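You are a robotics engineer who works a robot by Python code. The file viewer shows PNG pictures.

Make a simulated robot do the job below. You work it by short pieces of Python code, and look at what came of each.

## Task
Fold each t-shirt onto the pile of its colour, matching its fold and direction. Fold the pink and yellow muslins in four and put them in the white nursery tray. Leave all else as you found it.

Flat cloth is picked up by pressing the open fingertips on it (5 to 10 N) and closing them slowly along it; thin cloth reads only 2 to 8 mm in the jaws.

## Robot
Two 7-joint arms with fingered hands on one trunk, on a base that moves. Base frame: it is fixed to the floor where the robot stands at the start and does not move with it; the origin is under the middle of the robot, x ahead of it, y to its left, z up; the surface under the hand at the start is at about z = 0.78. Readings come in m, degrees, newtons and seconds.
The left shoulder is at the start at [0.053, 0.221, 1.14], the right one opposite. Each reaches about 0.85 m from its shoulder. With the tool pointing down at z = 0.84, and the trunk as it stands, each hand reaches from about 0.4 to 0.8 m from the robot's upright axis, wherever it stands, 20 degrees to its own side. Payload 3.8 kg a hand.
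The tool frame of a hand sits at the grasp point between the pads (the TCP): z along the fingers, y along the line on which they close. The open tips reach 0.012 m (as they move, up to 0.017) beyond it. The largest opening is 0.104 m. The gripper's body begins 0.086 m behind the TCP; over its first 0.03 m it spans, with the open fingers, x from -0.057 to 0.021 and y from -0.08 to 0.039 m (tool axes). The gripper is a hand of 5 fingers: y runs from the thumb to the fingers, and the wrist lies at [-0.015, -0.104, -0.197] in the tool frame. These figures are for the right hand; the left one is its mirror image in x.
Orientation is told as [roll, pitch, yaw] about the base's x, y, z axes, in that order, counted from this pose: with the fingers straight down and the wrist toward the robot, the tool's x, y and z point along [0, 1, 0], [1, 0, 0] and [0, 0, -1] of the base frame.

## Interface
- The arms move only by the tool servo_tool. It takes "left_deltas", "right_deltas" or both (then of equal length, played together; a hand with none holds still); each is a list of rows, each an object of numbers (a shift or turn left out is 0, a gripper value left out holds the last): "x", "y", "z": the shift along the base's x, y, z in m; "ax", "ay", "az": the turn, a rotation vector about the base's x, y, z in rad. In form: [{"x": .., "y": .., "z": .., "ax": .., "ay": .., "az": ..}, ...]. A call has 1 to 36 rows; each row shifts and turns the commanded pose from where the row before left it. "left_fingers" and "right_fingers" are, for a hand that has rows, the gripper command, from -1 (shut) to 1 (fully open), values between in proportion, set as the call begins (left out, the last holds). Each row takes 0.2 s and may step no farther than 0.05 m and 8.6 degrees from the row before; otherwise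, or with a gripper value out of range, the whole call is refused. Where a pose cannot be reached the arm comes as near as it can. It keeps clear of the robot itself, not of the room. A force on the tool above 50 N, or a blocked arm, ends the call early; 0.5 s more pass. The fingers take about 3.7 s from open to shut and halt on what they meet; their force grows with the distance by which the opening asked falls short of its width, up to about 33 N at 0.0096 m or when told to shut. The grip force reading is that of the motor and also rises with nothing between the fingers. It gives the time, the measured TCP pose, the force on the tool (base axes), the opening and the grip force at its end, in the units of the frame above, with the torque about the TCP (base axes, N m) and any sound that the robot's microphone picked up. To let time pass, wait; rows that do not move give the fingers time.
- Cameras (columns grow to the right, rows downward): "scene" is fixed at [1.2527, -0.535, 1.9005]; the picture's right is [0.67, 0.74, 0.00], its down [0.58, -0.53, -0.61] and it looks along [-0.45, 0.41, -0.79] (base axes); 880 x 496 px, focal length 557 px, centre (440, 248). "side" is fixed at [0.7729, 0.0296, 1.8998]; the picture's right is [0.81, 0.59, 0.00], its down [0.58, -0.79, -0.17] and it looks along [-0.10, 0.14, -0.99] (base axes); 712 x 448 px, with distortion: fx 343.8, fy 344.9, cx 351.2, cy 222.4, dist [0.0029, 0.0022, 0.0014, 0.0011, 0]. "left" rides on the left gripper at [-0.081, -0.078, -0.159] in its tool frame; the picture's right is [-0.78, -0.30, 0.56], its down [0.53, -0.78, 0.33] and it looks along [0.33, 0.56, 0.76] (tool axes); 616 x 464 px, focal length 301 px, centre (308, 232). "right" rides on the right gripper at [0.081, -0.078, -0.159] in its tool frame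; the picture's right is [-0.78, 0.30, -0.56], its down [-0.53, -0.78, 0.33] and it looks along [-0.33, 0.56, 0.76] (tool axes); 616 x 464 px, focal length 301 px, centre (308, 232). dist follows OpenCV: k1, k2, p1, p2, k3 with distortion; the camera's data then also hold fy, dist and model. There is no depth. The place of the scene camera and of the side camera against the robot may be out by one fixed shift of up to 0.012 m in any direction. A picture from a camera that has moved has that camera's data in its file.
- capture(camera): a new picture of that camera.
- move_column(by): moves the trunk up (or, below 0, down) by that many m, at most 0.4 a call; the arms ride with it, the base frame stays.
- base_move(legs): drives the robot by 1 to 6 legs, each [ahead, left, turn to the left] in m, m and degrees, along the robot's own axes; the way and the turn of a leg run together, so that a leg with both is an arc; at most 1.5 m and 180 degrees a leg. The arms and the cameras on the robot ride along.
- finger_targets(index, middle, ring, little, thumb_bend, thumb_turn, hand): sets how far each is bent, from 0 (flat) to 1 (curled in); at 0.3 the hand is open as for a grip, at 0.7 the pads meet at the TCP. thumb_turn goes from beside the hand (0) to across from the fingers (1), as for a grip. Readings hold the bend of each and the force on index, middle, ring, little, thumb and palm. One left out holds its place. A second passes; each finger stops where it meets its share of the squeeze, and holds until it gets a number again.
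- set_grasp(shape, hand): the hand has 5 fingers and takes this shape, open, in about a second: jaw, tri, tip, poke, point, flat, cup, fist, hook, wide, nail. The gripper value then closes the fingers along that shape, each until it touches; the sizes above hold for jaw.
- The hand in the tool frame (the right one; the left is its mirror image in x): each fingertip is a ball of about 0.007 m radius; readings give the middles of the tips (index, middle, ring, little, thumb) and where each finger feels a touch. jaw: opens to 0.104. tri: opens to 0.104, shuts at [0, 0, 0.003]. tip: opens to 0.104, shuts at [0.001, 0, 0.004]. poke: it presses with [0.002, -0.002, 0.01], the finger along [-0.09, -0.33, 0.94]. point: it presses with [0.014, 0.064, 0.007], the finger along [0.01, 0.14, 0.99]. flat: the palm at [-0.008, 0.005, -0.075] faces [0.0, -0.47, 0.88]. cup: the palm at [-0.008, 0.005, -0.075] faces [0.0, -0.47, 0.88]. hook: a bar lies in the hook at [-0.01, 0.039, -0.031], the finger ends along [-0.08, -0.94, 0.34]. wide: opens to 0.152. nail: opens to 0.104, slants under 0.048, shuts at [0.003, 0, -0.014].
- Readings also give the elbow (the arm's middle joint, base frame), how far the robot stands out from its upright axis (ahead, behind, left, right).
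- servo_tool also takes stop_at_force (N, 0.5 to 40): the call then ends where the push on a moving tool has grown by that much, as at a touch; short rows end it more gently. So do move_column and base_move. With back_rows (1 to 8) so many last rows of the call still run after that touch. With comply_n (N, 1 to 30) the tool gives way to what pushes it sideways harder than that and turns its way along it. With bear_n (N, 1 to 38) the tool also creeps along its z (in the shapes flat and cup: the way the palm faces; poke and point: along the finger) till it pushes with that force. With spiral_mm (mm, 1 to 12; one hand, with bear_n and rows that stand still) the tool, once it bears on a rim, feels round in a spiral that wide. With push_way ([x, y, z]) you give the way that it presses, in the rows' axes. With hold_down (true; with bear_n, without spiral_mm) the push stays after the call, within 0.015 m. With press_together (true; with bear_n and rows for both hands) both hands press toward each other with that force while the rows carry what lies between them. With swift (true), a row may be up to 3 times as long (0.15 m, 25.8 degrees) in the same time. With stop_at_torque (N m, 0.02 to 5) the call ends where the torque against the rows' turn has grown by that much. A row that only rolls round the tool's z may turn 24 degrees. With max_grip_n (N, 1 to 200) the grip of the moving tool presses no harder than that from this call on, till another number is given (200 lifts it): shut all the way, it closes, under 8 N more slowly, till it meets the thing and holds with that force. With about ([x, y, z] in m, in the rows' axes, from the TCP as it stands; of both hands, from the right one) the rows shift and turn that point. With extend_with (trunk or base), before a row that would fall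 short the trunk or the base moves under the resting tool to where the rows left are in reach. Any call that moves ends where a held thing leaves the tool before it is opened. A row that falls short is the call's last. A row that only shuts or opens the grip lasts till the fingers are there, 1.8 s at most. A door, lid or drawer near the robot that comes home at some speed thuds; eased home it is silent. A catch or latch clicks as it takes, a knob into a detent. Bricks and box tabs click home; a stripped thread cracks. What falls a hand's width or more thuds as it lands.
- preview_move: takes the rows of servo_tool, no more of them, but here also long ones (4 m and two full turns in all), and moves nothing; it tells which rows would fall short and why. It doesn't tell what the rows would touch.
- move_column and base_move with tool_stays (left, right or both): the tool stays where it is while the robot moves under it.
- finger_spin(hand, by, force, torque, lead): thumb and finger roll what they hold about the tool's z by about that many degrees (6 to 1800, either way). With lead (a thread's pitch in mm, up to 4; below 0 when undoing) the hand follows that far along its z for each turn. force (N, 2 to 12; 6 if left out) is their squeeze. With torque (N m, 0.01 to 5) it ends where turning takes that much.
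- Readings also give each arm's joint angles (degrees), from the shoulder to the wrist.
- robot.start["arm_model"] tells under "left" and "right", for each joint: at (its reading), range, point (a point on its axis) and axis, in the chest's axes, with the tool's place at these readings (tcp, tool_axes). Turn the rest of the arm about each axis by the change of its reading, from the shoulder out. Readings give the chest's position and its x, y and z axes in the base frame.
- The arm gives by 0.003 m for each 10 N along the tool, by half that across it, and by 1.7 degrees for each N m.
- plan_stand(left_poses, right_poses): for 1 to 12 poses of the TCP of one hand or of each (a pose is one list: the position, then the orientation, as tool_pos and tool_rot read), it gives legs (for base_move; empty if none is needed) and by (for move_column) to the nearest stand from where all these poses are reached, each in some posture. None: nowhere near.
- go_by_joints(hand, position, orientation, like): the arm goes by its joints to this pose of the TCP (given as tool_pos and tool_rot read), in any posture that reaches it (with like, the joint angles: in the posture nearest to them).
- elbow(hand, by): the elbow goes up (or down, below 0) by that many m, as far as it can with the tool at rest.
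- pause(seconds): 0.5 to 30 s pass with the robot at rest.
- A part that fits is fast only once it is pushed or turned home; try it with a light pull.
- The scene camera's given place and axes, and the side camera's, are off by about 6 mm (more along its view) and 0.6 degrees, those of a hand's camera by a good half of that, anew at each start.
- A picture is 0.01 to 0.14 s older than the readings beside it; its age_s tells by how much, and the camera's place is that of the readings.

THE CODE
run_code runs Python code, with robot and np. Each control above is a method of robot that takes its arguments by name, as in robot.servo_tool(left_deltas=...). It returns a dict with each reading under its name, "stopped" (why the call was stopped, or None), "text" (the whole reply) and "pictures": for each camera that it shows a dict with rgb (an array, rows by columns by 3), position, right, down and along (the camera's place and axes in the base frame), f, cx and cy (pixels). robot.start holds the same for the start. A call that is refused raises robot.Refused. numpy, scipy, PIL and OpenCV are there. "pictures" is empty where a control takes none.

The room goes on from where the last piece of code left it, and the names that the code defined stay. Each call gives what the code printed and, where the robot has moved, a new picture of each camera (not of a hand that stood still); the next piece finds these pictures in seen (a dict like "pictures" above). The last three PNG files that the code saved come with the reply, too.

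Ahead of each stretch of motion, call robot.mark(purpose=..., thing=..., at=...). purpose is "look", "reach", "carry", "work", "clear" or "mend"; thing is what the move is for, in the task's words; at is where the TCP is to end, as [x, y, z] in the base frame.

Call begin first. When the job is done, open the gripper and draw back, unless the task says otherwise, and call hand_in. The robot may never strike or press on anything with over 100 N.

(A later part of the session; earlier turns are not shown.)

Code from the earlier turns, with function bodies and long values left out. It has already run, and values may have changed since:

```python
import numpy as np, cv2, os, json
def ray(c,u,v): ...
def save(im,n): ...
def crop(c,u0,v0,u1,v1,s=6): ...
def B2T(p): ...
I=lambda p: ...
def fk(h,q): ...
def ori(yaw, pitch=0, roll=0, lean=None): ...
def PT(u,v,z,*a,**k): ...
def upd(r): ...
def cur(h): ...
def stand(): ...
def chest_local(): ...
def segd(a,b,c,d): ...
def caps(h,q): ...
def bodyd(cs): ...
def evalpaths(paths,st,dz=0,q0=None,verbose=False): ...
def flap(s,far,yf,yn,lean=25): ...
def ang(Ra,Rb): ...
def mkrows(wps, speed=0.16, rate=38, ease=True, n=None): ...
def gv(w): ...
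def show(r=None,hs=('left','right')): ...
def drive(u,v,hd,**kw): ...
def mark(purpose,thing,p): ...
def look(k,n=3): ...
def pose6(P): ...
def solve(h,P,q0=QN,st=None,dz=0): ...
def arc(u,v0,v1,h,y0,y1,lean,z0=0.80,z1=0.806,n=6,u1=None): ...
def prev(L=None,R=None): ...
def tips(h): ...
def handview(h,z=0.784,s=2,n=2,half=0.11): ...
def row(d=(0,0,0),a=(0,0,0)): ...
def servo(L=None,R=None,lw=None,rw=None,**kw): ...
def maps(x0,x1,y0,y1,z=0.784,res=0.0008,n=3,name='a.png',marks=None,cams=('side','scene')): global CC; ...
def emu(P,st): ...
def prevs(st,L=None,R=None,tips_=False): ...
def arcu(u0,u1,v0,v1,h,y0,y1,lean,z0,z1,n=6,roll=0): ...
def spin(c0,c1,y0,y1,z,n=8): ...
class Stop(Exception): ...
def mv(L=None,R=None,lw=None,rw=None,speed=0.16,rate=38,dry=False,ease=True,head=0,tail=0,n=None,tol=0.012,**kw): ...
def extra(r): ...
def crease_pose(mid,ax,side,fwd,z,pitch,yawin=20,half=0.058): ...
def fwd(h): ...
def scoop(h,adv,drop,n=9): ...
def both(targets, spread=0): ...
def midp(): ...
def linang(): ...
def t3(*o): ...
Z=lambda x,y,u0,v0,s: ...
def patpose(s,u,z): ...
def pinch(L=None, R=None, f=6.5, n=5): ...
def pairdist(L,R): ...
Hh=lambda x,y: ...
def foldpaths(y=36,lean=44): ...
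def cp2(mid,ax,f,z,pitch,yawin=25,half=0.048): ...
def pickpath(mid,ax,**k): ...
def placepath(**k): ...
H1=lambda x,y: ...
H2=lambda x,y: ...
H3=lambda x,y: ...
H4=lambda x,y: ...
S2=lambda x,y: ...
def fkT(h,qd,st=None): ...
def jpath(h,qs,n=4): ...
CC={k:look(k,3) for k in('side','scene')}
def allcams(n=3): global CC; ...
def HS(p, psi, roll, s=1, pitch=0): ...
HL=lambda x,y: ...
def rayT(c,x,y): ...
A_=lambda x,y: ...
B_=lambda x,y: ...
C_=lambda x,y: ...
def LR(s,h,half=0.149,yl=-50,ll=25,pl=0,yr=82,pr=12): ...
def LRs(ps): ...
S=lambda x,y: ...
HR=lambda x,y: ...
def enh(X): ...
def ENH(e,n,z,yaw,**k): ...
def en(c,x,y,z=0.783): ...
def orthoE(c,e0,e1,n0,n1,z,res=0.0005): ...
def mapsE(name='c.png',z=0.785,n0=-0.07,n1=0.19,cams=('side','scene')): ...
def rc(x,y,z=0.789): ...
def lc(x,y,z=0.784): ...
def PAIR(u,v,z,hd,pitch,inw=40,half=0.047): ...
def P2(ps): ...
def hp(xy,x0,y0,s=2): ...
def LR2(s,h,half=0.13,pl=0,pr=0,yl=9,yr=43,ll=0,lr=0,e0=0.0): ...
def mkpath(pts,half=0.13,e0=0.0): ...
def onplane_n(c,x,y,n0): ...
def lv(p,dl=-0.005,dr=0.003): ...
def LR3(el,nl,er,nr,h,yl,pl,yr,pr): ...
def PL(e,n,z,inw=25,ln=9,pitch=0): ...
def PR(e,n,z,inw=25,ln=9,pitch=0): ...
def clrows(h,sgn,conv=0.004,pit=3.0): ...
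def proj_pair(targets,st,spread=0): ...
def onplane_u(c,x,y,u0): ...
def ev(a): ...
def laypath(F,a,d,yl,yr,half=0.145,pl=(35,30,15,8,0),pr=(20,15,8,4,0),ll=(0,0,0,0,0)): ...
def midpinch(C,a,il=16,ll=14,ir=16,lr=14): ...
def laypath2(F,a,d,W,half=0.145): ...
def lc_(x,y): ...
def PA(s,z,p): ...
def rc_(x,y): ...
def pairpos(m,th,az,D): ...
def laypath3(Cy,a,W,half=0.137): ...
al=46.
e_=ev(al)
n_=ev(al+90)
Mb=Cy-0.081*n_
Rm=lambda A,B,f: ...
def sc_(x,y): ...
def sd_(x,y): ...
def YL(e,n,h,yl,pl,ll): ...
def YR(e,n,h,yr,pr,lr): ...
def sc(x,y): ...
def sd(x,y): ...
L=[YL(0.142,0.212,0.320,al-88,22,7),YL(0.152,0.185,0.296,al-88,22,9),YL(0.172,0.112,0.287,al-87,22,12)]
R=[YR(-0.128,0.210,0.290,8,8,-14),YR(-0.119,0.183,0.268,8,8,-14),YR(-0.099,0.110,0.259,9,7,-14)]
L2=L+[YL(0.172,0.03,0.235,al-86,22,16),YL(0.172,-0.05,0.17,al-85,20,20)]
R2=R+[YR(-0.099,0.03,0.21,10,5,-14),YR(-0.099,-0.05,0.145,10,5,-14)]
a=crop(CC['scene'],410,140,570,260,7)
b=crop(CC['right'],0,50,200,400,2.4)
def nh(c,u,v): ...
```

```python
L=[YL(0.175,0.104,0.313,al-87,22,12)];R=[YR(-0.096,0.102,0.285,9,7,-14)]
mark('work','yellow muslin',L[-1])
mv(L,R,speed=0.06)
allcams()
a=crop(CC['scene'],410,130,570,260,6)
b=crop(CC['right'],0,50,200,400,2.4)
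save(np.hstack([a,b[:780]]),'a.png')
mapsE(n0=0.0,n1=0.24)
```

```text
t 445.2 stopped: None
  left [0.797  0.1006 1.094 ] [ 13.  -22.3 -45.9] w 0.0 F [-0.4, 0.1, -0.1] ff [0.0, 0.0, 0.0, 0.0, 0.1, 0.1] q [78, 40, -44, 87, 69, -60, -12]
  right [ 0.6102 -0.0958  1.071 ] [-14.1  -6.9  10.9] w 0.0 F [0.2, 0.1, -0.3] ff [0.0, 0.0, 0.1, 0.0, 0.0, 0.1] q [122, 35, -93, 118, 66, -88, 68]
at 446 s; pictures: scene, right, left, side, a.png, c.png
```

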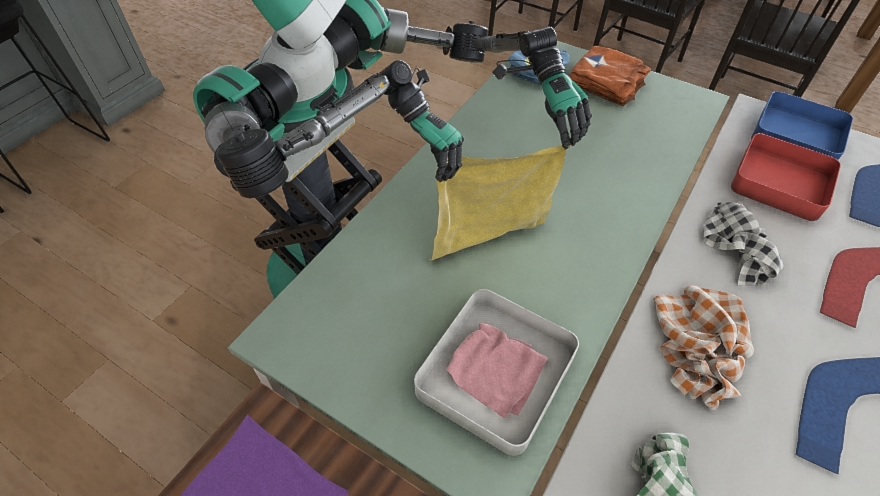

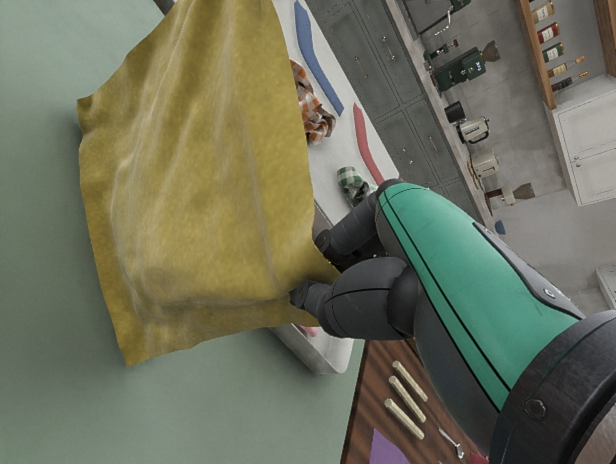

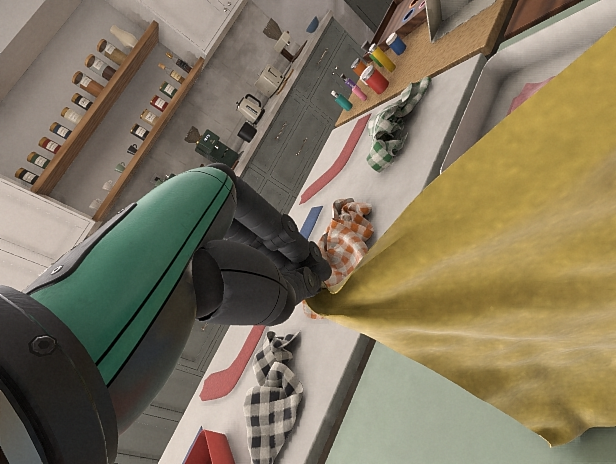

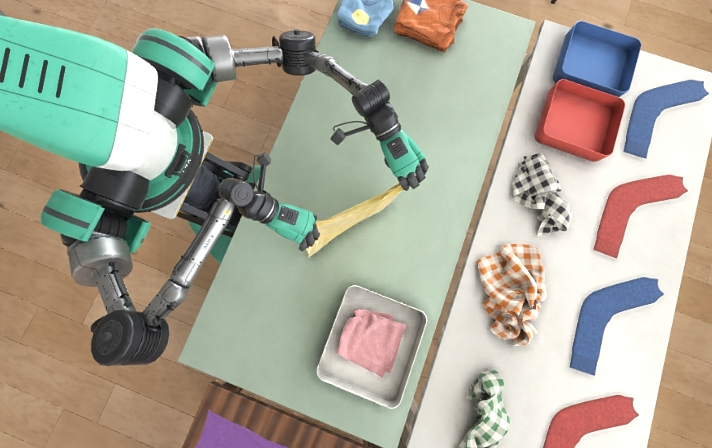

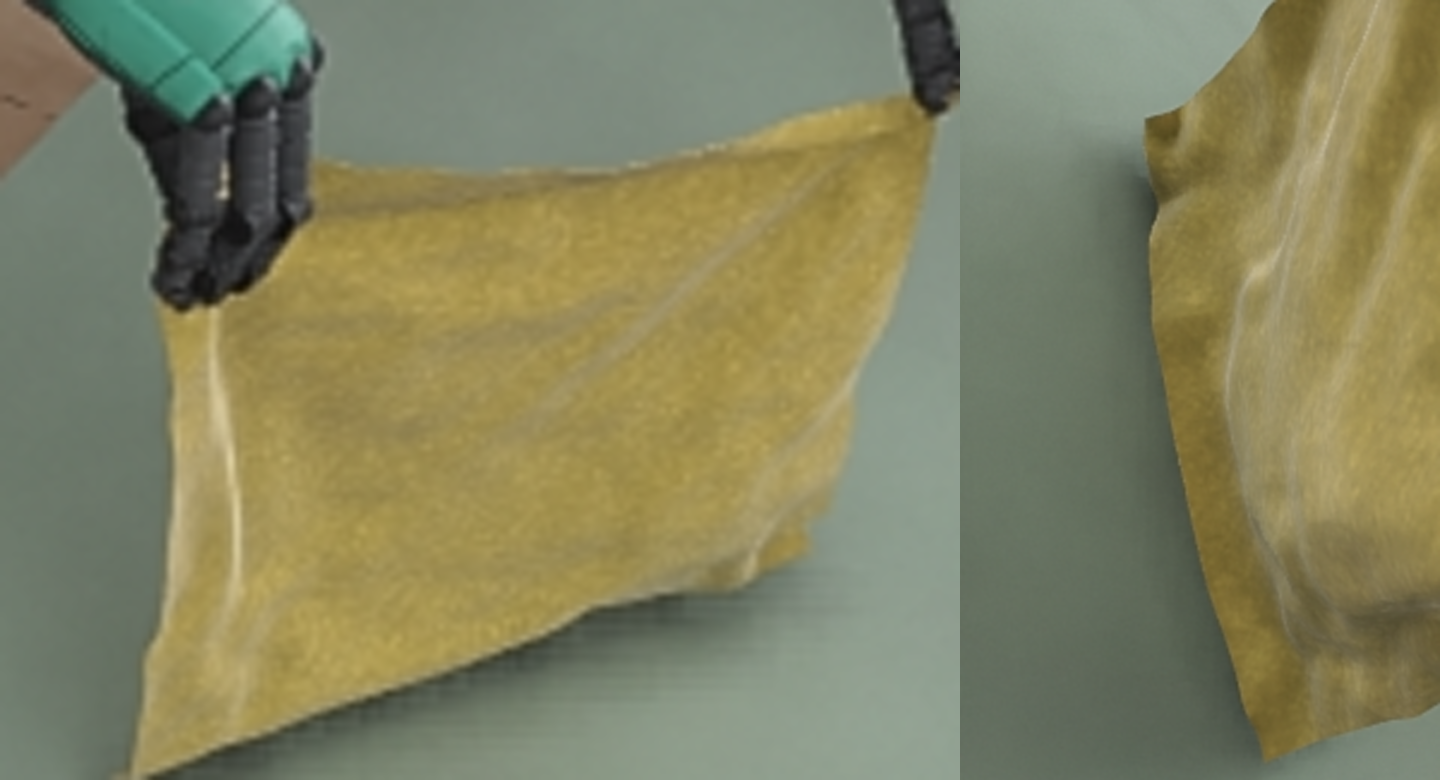

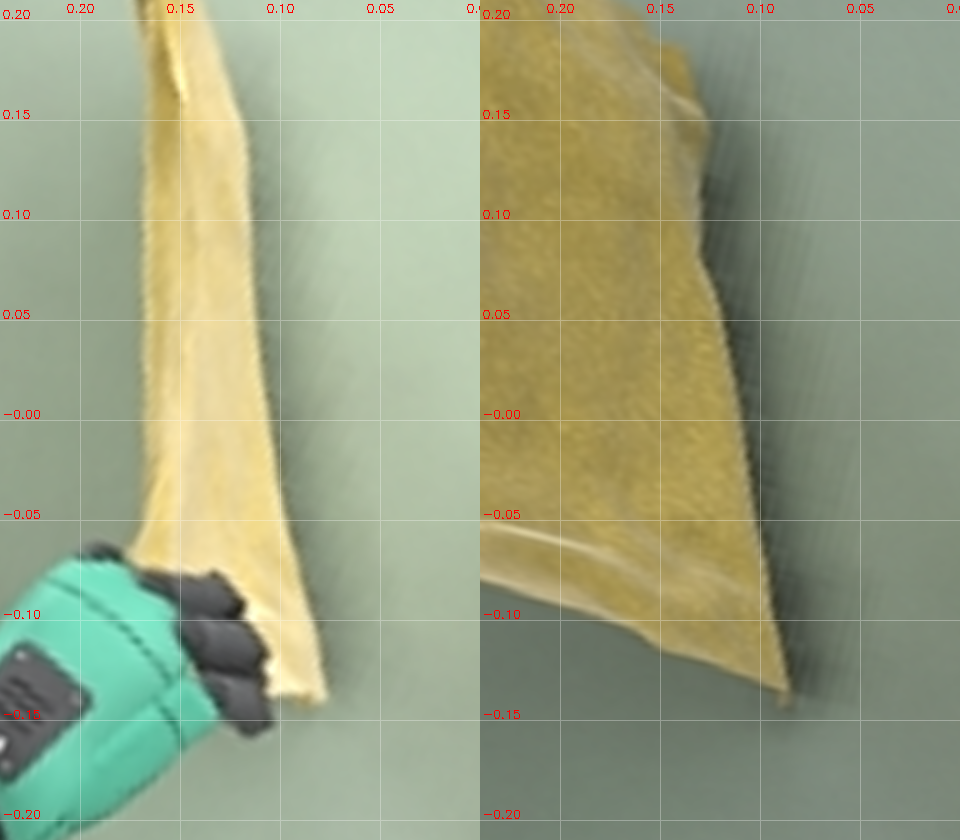

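```python
a=crop(CC['scene'],420,240,460,275,14);b=crop(CC['side'],290,230,330,265,14);c=crop(CC['right'],105,340,145,375,14)
a2=crop(CC['scene'],520,200,560,235,14);c2=crop(CC['right'],60,85,100,120,14);l2=crop(CC['left'],530,425,570,460,14)
save(np.vstack([np.hstack([a,b,c]),np.hstack([a2,l2,c2])]),'a.png')
```

```text
at 446 s; pictures: a.png
```

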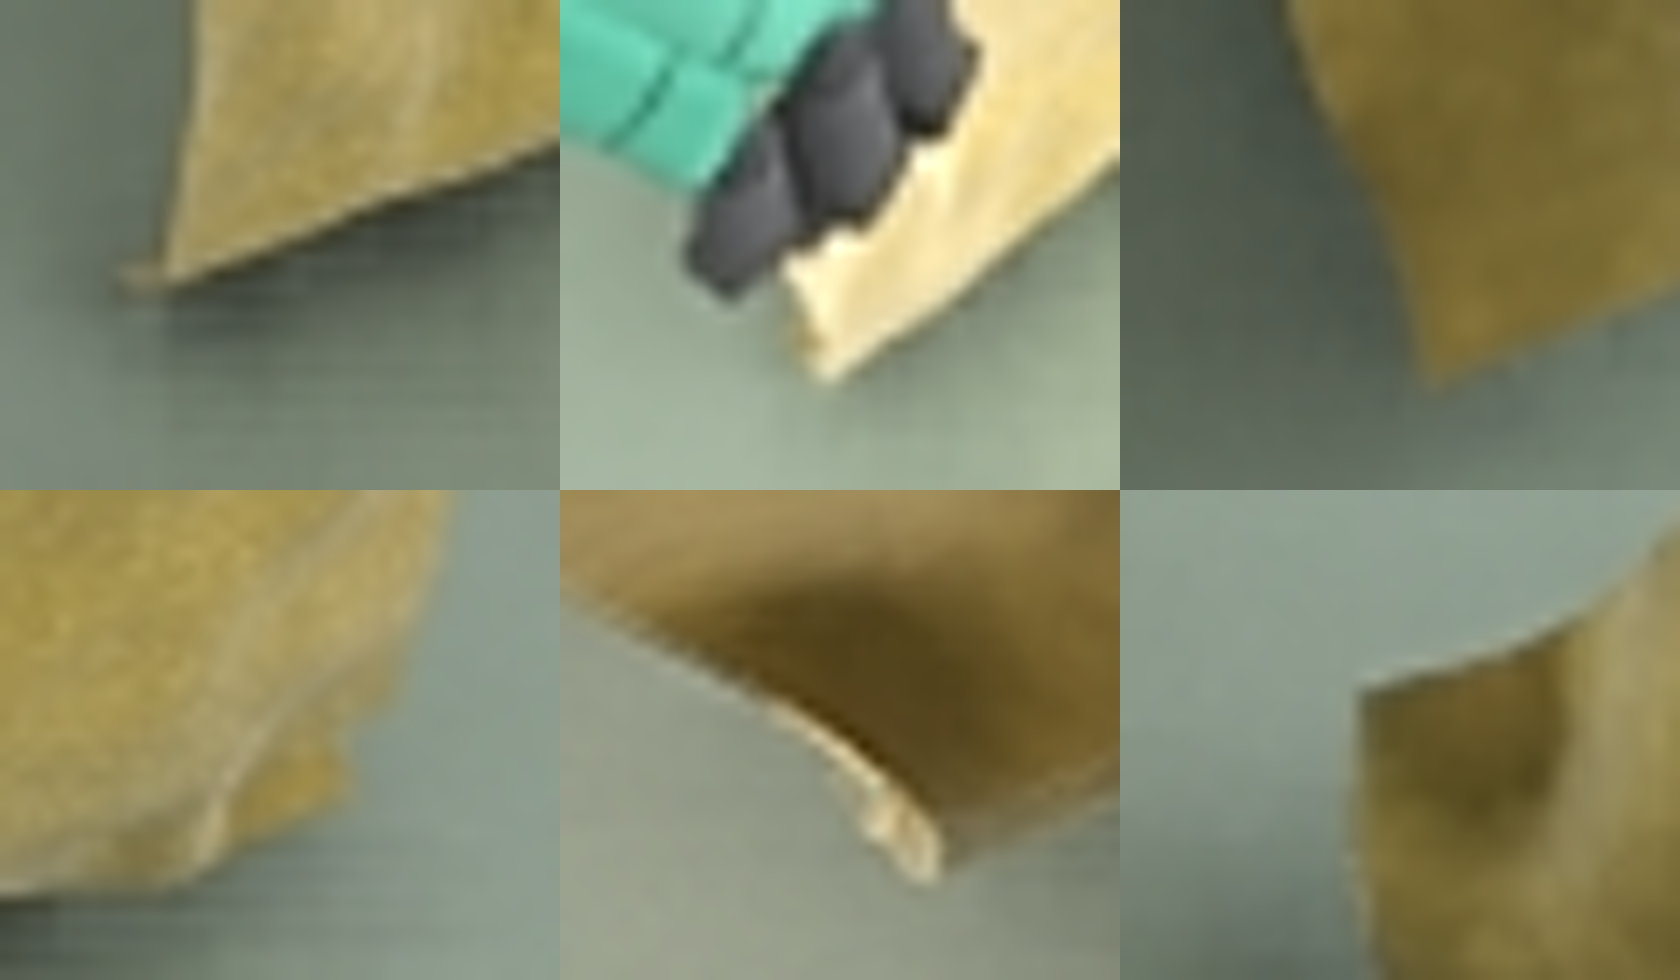

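```python
def q(cam,u0,v0,x,y): return (CC[cam],u0+(x+.5)/14-.5,v0+(y+.5)/14-.5)
X=t3(q('scene',420,240,165,288),q('side',290,230,830-560,385));print(enh(X))
X=t3(q('scene',420,240,115,275),q('right',105,340,320,388));print(enh(X))
X=t3(q('scene',420,240,165,288),q('right',105,340,320,388));print(enh(X))
X=t3(q('scene',520,200,350,795-490),q('right',60,85,240,690-490));print(enh(X))
X=t3(q('scene',520,200,350,795-490),q('right',60,85,240,690-490),q('left',530,425,930-560,880-490));print(enh(X))
W=[(0.165,0.222,0.327,0.299,10),(0.168,0.195,0.314,0.286,10),(0.173,0.150,0.308,0.280,11),(0.175,0.110,0.294,0.266,12),(0.175,0.065,0.262,0.235,14)]
L=[YL(e,n,hl,al-87,22,ll) for e,n,hl,hr,ll in W];R=[YR(e-0.271,n-0.004,hr,9,7,-14) for e,n,hl,hr,ll in W]
print(mv(L,R,speed=0.1,dry=True))
```

```text
[ 0.601 -0.146  0.799] [[0.1, 0.0], [-0.1, 0.0]]
[-0.138  0.074  0.018]
[ 0.585 -0.135  0.779] [[0.8, -0.0], [-0.2, 1.8]]
[-0.141  0.094 -0.002]
[ 0.589 -0.133  0.776] [[-1.0, 0.0], [0.4, -2.3]]
[-0.137  0.092 -0.005]
[0.783 0.138 0.789] [[2.1, -1.9], [0.7, 6.1]]
[0.192 0.141 0.008]
[0.779 0.136 0.789] [[0.5, -2.0], [-0.2, 8.3], [-8.7, -1.5]]
[0.188 0.142 0.008]
rows 16 every row is in reach
True
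at 446 s; pictures: scene, side
```

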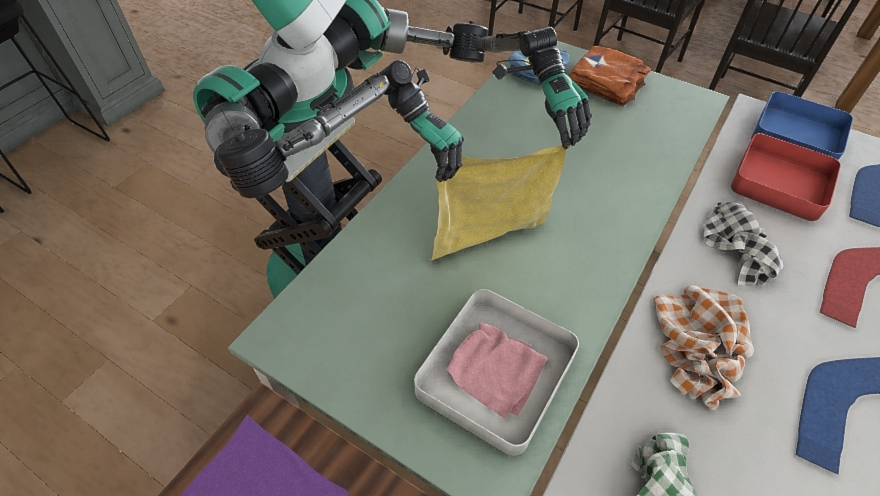

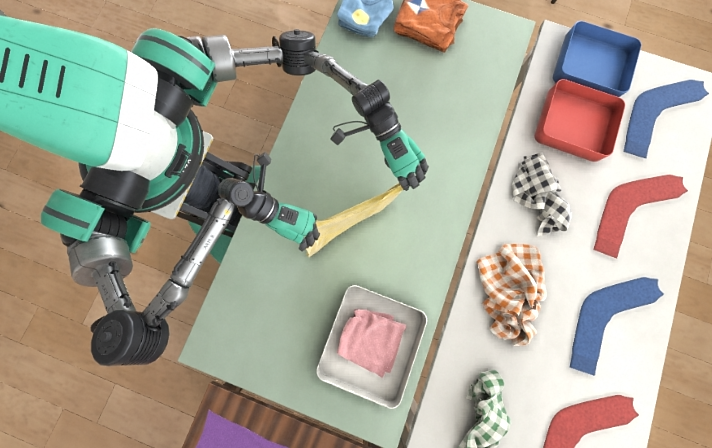

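```python
W=[(0.170,0.15,0.332,0.304,11),(0.160,0.225,0.338,0.310,9),(0.158,0.250,0.330,0.302,9),(0.162,0.232,0.319,0.291,9),(0.170,0.19,0.314,0.286,10),(0.177,0.150,0.309,0.281,11)]
L=[YL(e,n,hl,al-87,22,ll) for e,n,hl,hr,ll in W];R=[YR(e-0.271,n-0.002,hr,9,7,-14) for e,n,hl,hr,ll in W]
print(mv(L,R,speed=0.1,dry=True))
for l,r in zip(L,R): print(l[0].round(3),r[0].round(3))
```

```text
rows 15 every row is in reach
True
[0.76  0.128 1.113] [ 0.574 -0.068  1.09 ]
[0.7   0.173 1.119] [ 0.513 -0.023  1.096]
[0.68  0.189 1.111] [ 0.493 -0.007  1.088]
[0.696 0.179 1.1  ] [ 0.509 -0.017  1.077]
[0.732 0.156 1.095] [ 0.545 -0.04   1.072]
[0.765 0.133 1.09 ] [ 0.579 -0.063  1.067]
at 446 s; pictures: scene, side
```

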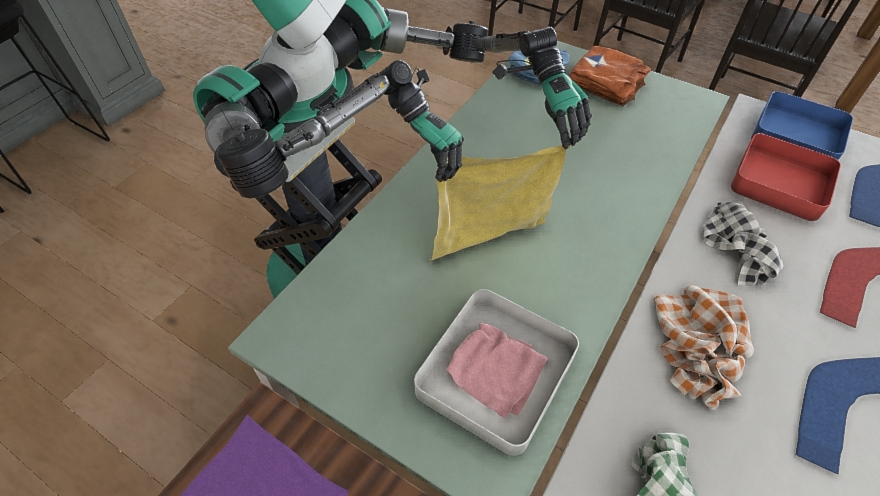

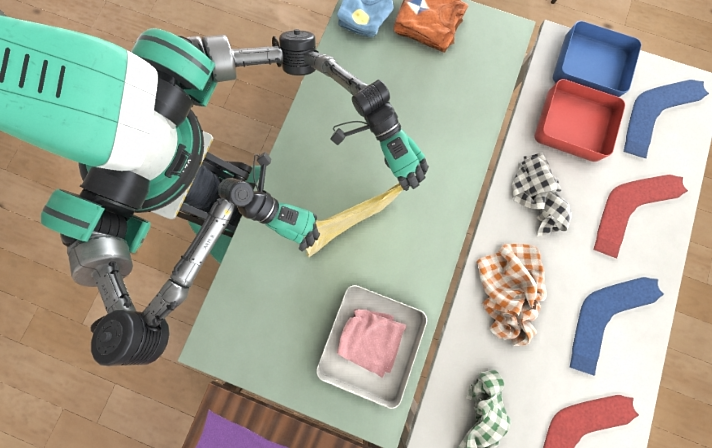

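```python
sk=[0.004,0.011,0.013,0.013,0.013,0.012]
L=[YL(e,n-s,hl,al-87,22,ll) for (e,n,hl,hr,ll),s in zip(W,sk)];R=[YR(e-0.270,n-0.002+s,hr,8,7,-14) for (e,n,hl,hr,ll),s in zip(W,sk)]
print([np.linalg.norm(l[0]-r[0]).round(4) for l,r in zip(L,R)])
mark('mend','yellow muslin',L[-1])
mv(L,R,speed=0.085)
allcams()
a=crop(CC['scene'],390,120,570,260,5.5)
b=crop(CC['right'],0,50,200,400,2.4)
save(np.hstack([a,b[:770]]),'a.png')
save(np.hstack([orthoE(CC[k],-0.21,0.24,0.06,0.27,0.785) for k in('right','scene','side')]),'c.png')
```

```text
[np.float64(0.271), np.float64(0.2717), np.float64(0.272), np.float64(0.272), np.float64(0.272), np.float64(0.2719)]
t 450.3 stopped: None
  left [0.7738 0.1245 1.0899] [ 12.1 -22.2 -45.1] w 0.0 F [-0.2, 0.2, -0.2] ff [0.0, 0.0, 0.0, 0.1, 0.1, 0.0] q [75, 45, -42, 93, 71, -60, -12]
  right [ 0.5705 -0.0542  1.0671] [-14.1  -6.7   9.7] w 0.0 F [0.4, 0.4, 0.0] ff [0.0, 0.0, 0.0, 0.0, 0.1, 0.1] q [128, 27, -96, 120, 71, -91, 79]
at 451 s; pictures: scene, right, left, side, a.png, c.png
```

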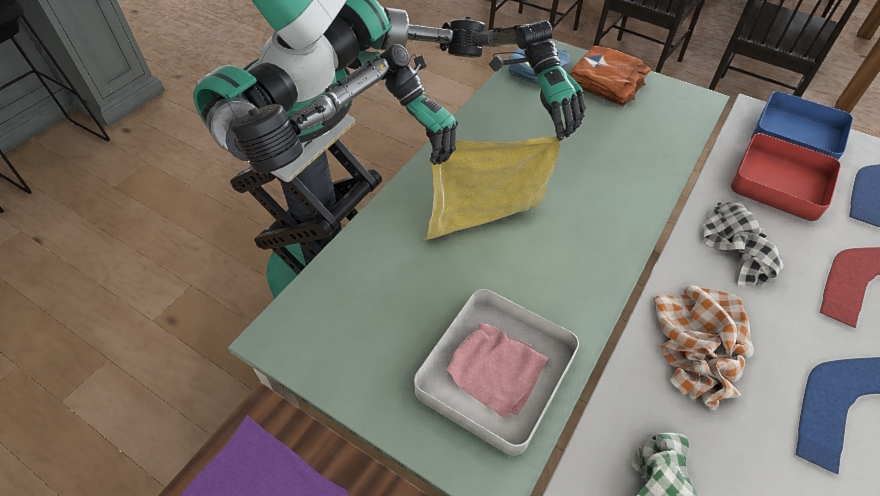

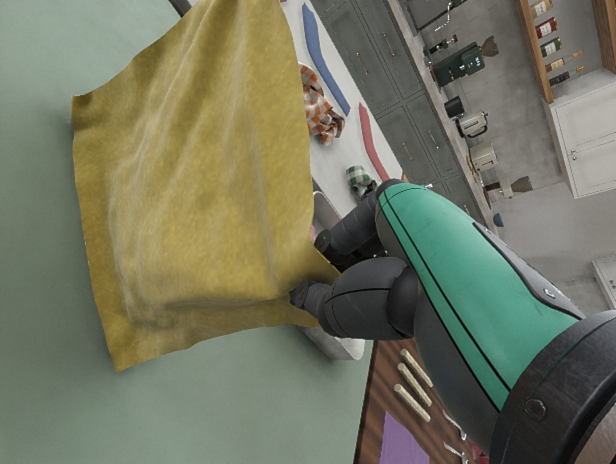

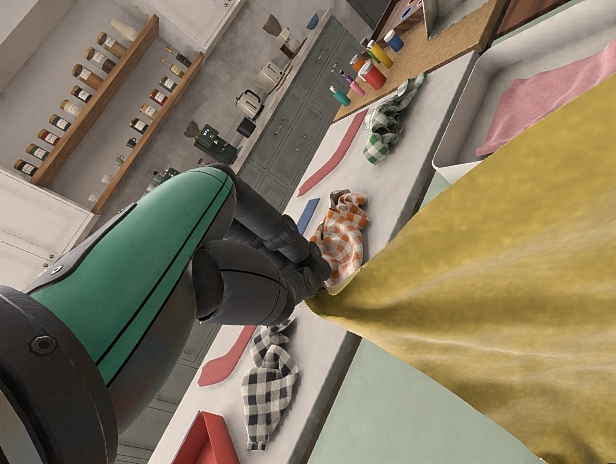

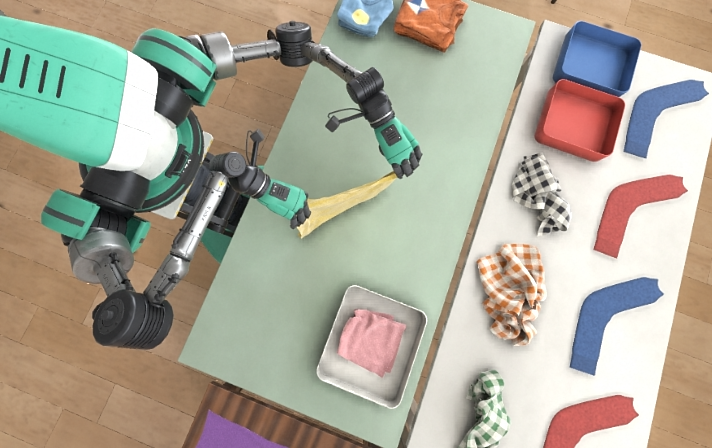

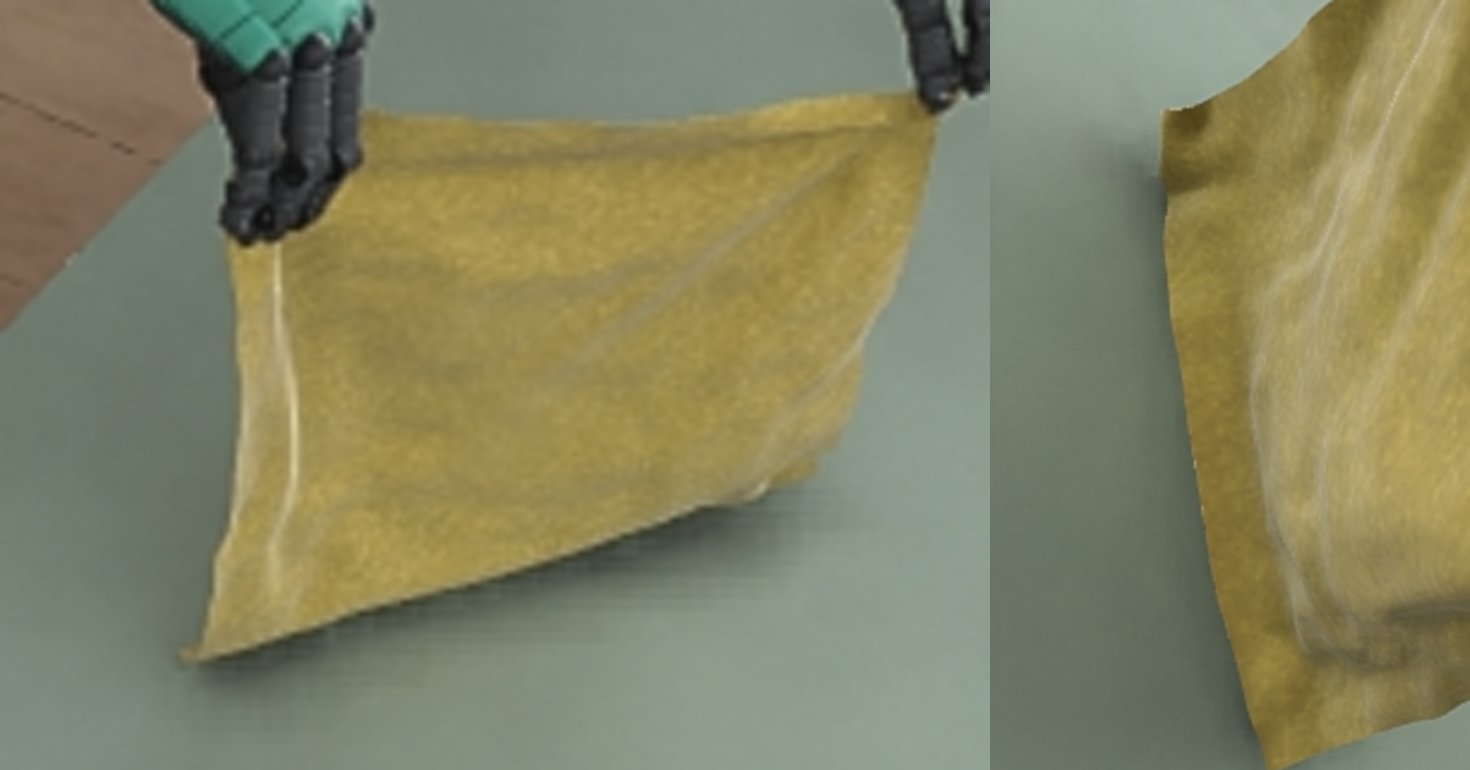

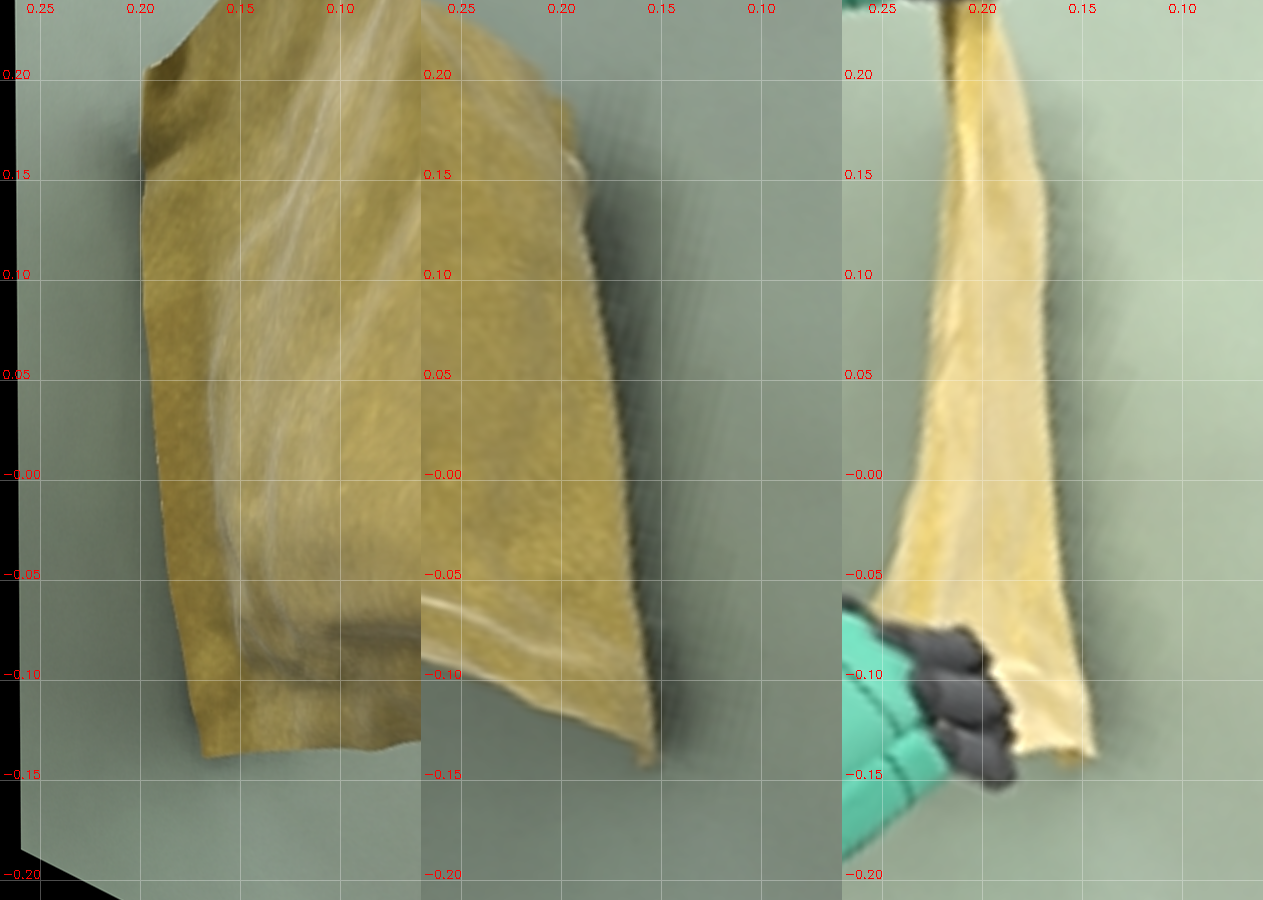

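```python
L=[YL(0.178,0.105,0.283,al-87,22,12),YL(0.178,0.045,0.225,al-86,22,15),YL(0.178,-0.012,0.163,al-85,20,18)]
R=[YR(-0.094,0.112,0.253,9,7,-14),YR(-0.094,0.040,0.196,10,6,-14),YR(-0.094,-0.022,0.136,10,5,-14)]
print([np.linalg.norm(l[0]-r[0]).round(4) for l,r in zip(L,R)])
mark('work','yellow muslin',L[-1])
mv(L,R,speed=0.11)
allcams()
save(np.hstack([orthoE(CC[k],-0.21,0.24,-0.03,0.25,0.785) for k in('right','scene','side')]),'c.png')
```

```text
[np.float64(0.2732), np.float64(0.2731), np.float64(0.2731)]
t 454.1 stopped: None
  left [0.8819 0.0218 0.9446] [ 19.3 -20.6 -46.1] w 0.0 F [-0.7, -0.5, -0.3] ff [0.0, 0.0, 0.0, 0.0, 0.1, 0.1] q [75, 20, -55, 61, 53, -40, -16]
  right [ 0.7008 -0.1813  0.9224] [-14.3  -5.2  11. ] w 0.0 F [0.5, 0.9, -0.1] ff [0.0, 0.0, 0.1, 0.0, 0.1, 0.0] q [112, 42, -112, 108, 50, -65, 64]
at 454 s; pictures: scene, right, left, side, c.png
```

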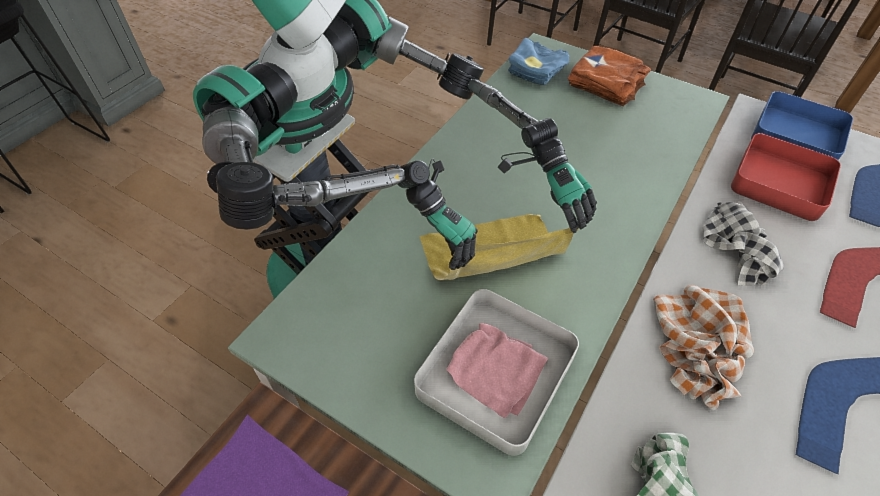

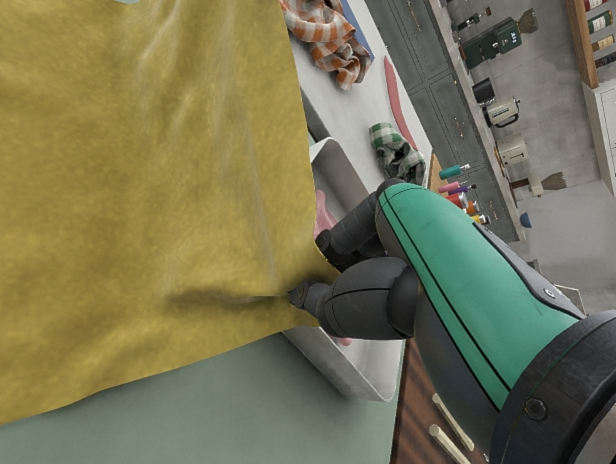

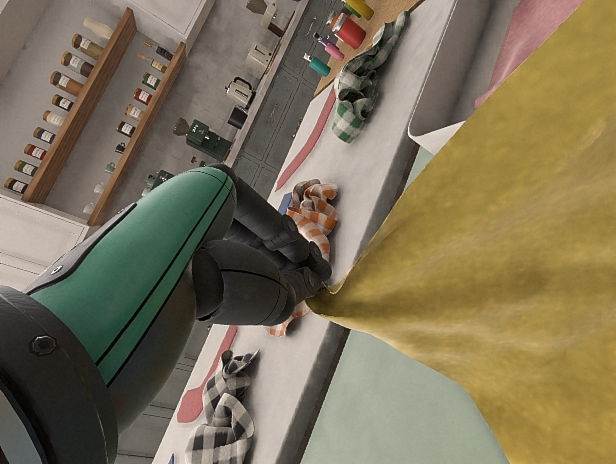

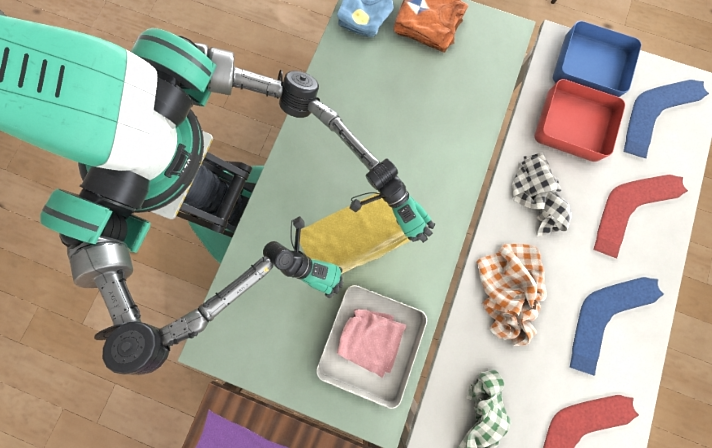

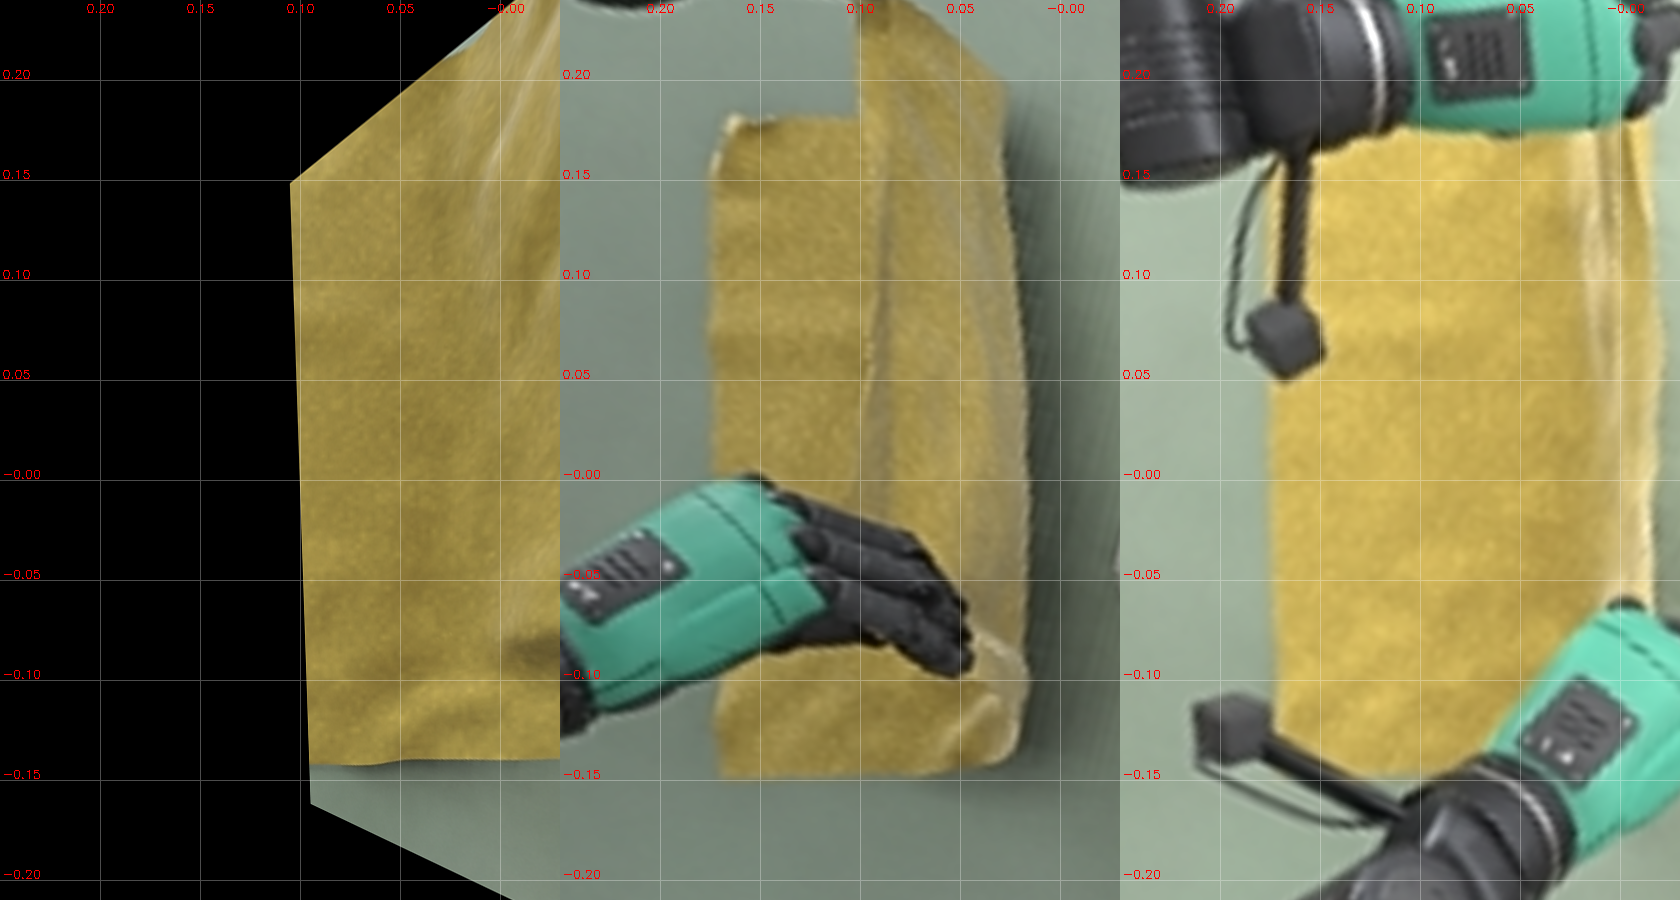

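```python
L=[YL(0.176,0.045,0.137,al-85,22,17),YL(0.173,0.102,0.094,al-85,24,14),YL(0.170,0.151,0.047,al-85,26,12)]
R=[YR(-0.096,0.030,0.118,10,6,-14),YR(-0.099,0.078,0.083,9,8,-14),YR(-0.102,0.124,0.046,8,9,-14)]
print([np.linalg.norm(l[0]-r[0]).round(4) for l,r in zip(L,R)])
mark('work','yellow muslin',L[-1])
mv(L,R,speed=0.10)
allcams()
save(np.hstack([orthoE(CC[k],-0.21,0.24,-0.03,0.25,0.787) for k in('right','scene','side')]),'c.png')
```

```text
[np.float64(0.2728), np.float64(0.2731), np.float64(0.2734)]
t 457.1 stopped: None
  left [0.7603 0.1289 0.8281] [ 13.2 -26.  -44.6] w 0.0 F [-0.7, -0.6, -0.1] ff [0.0, 0.1, 0.1, 0.0, 0.0, 0.1] q [47, 49, -50, 92, 62, -23, -17]
  right [ 0.5899 -0.0854  0.8321] [-14.1  -8.5  10.5] w 0.0 F [0.9, 0.8, -0.1] ff [0.0, 0.0, 0.0, 0.1, 0.0, 0.1] q [101, 28, -116, 120, 32, -81, 93]
at 457 s; pictures: scene, right, left, side, c.png
```

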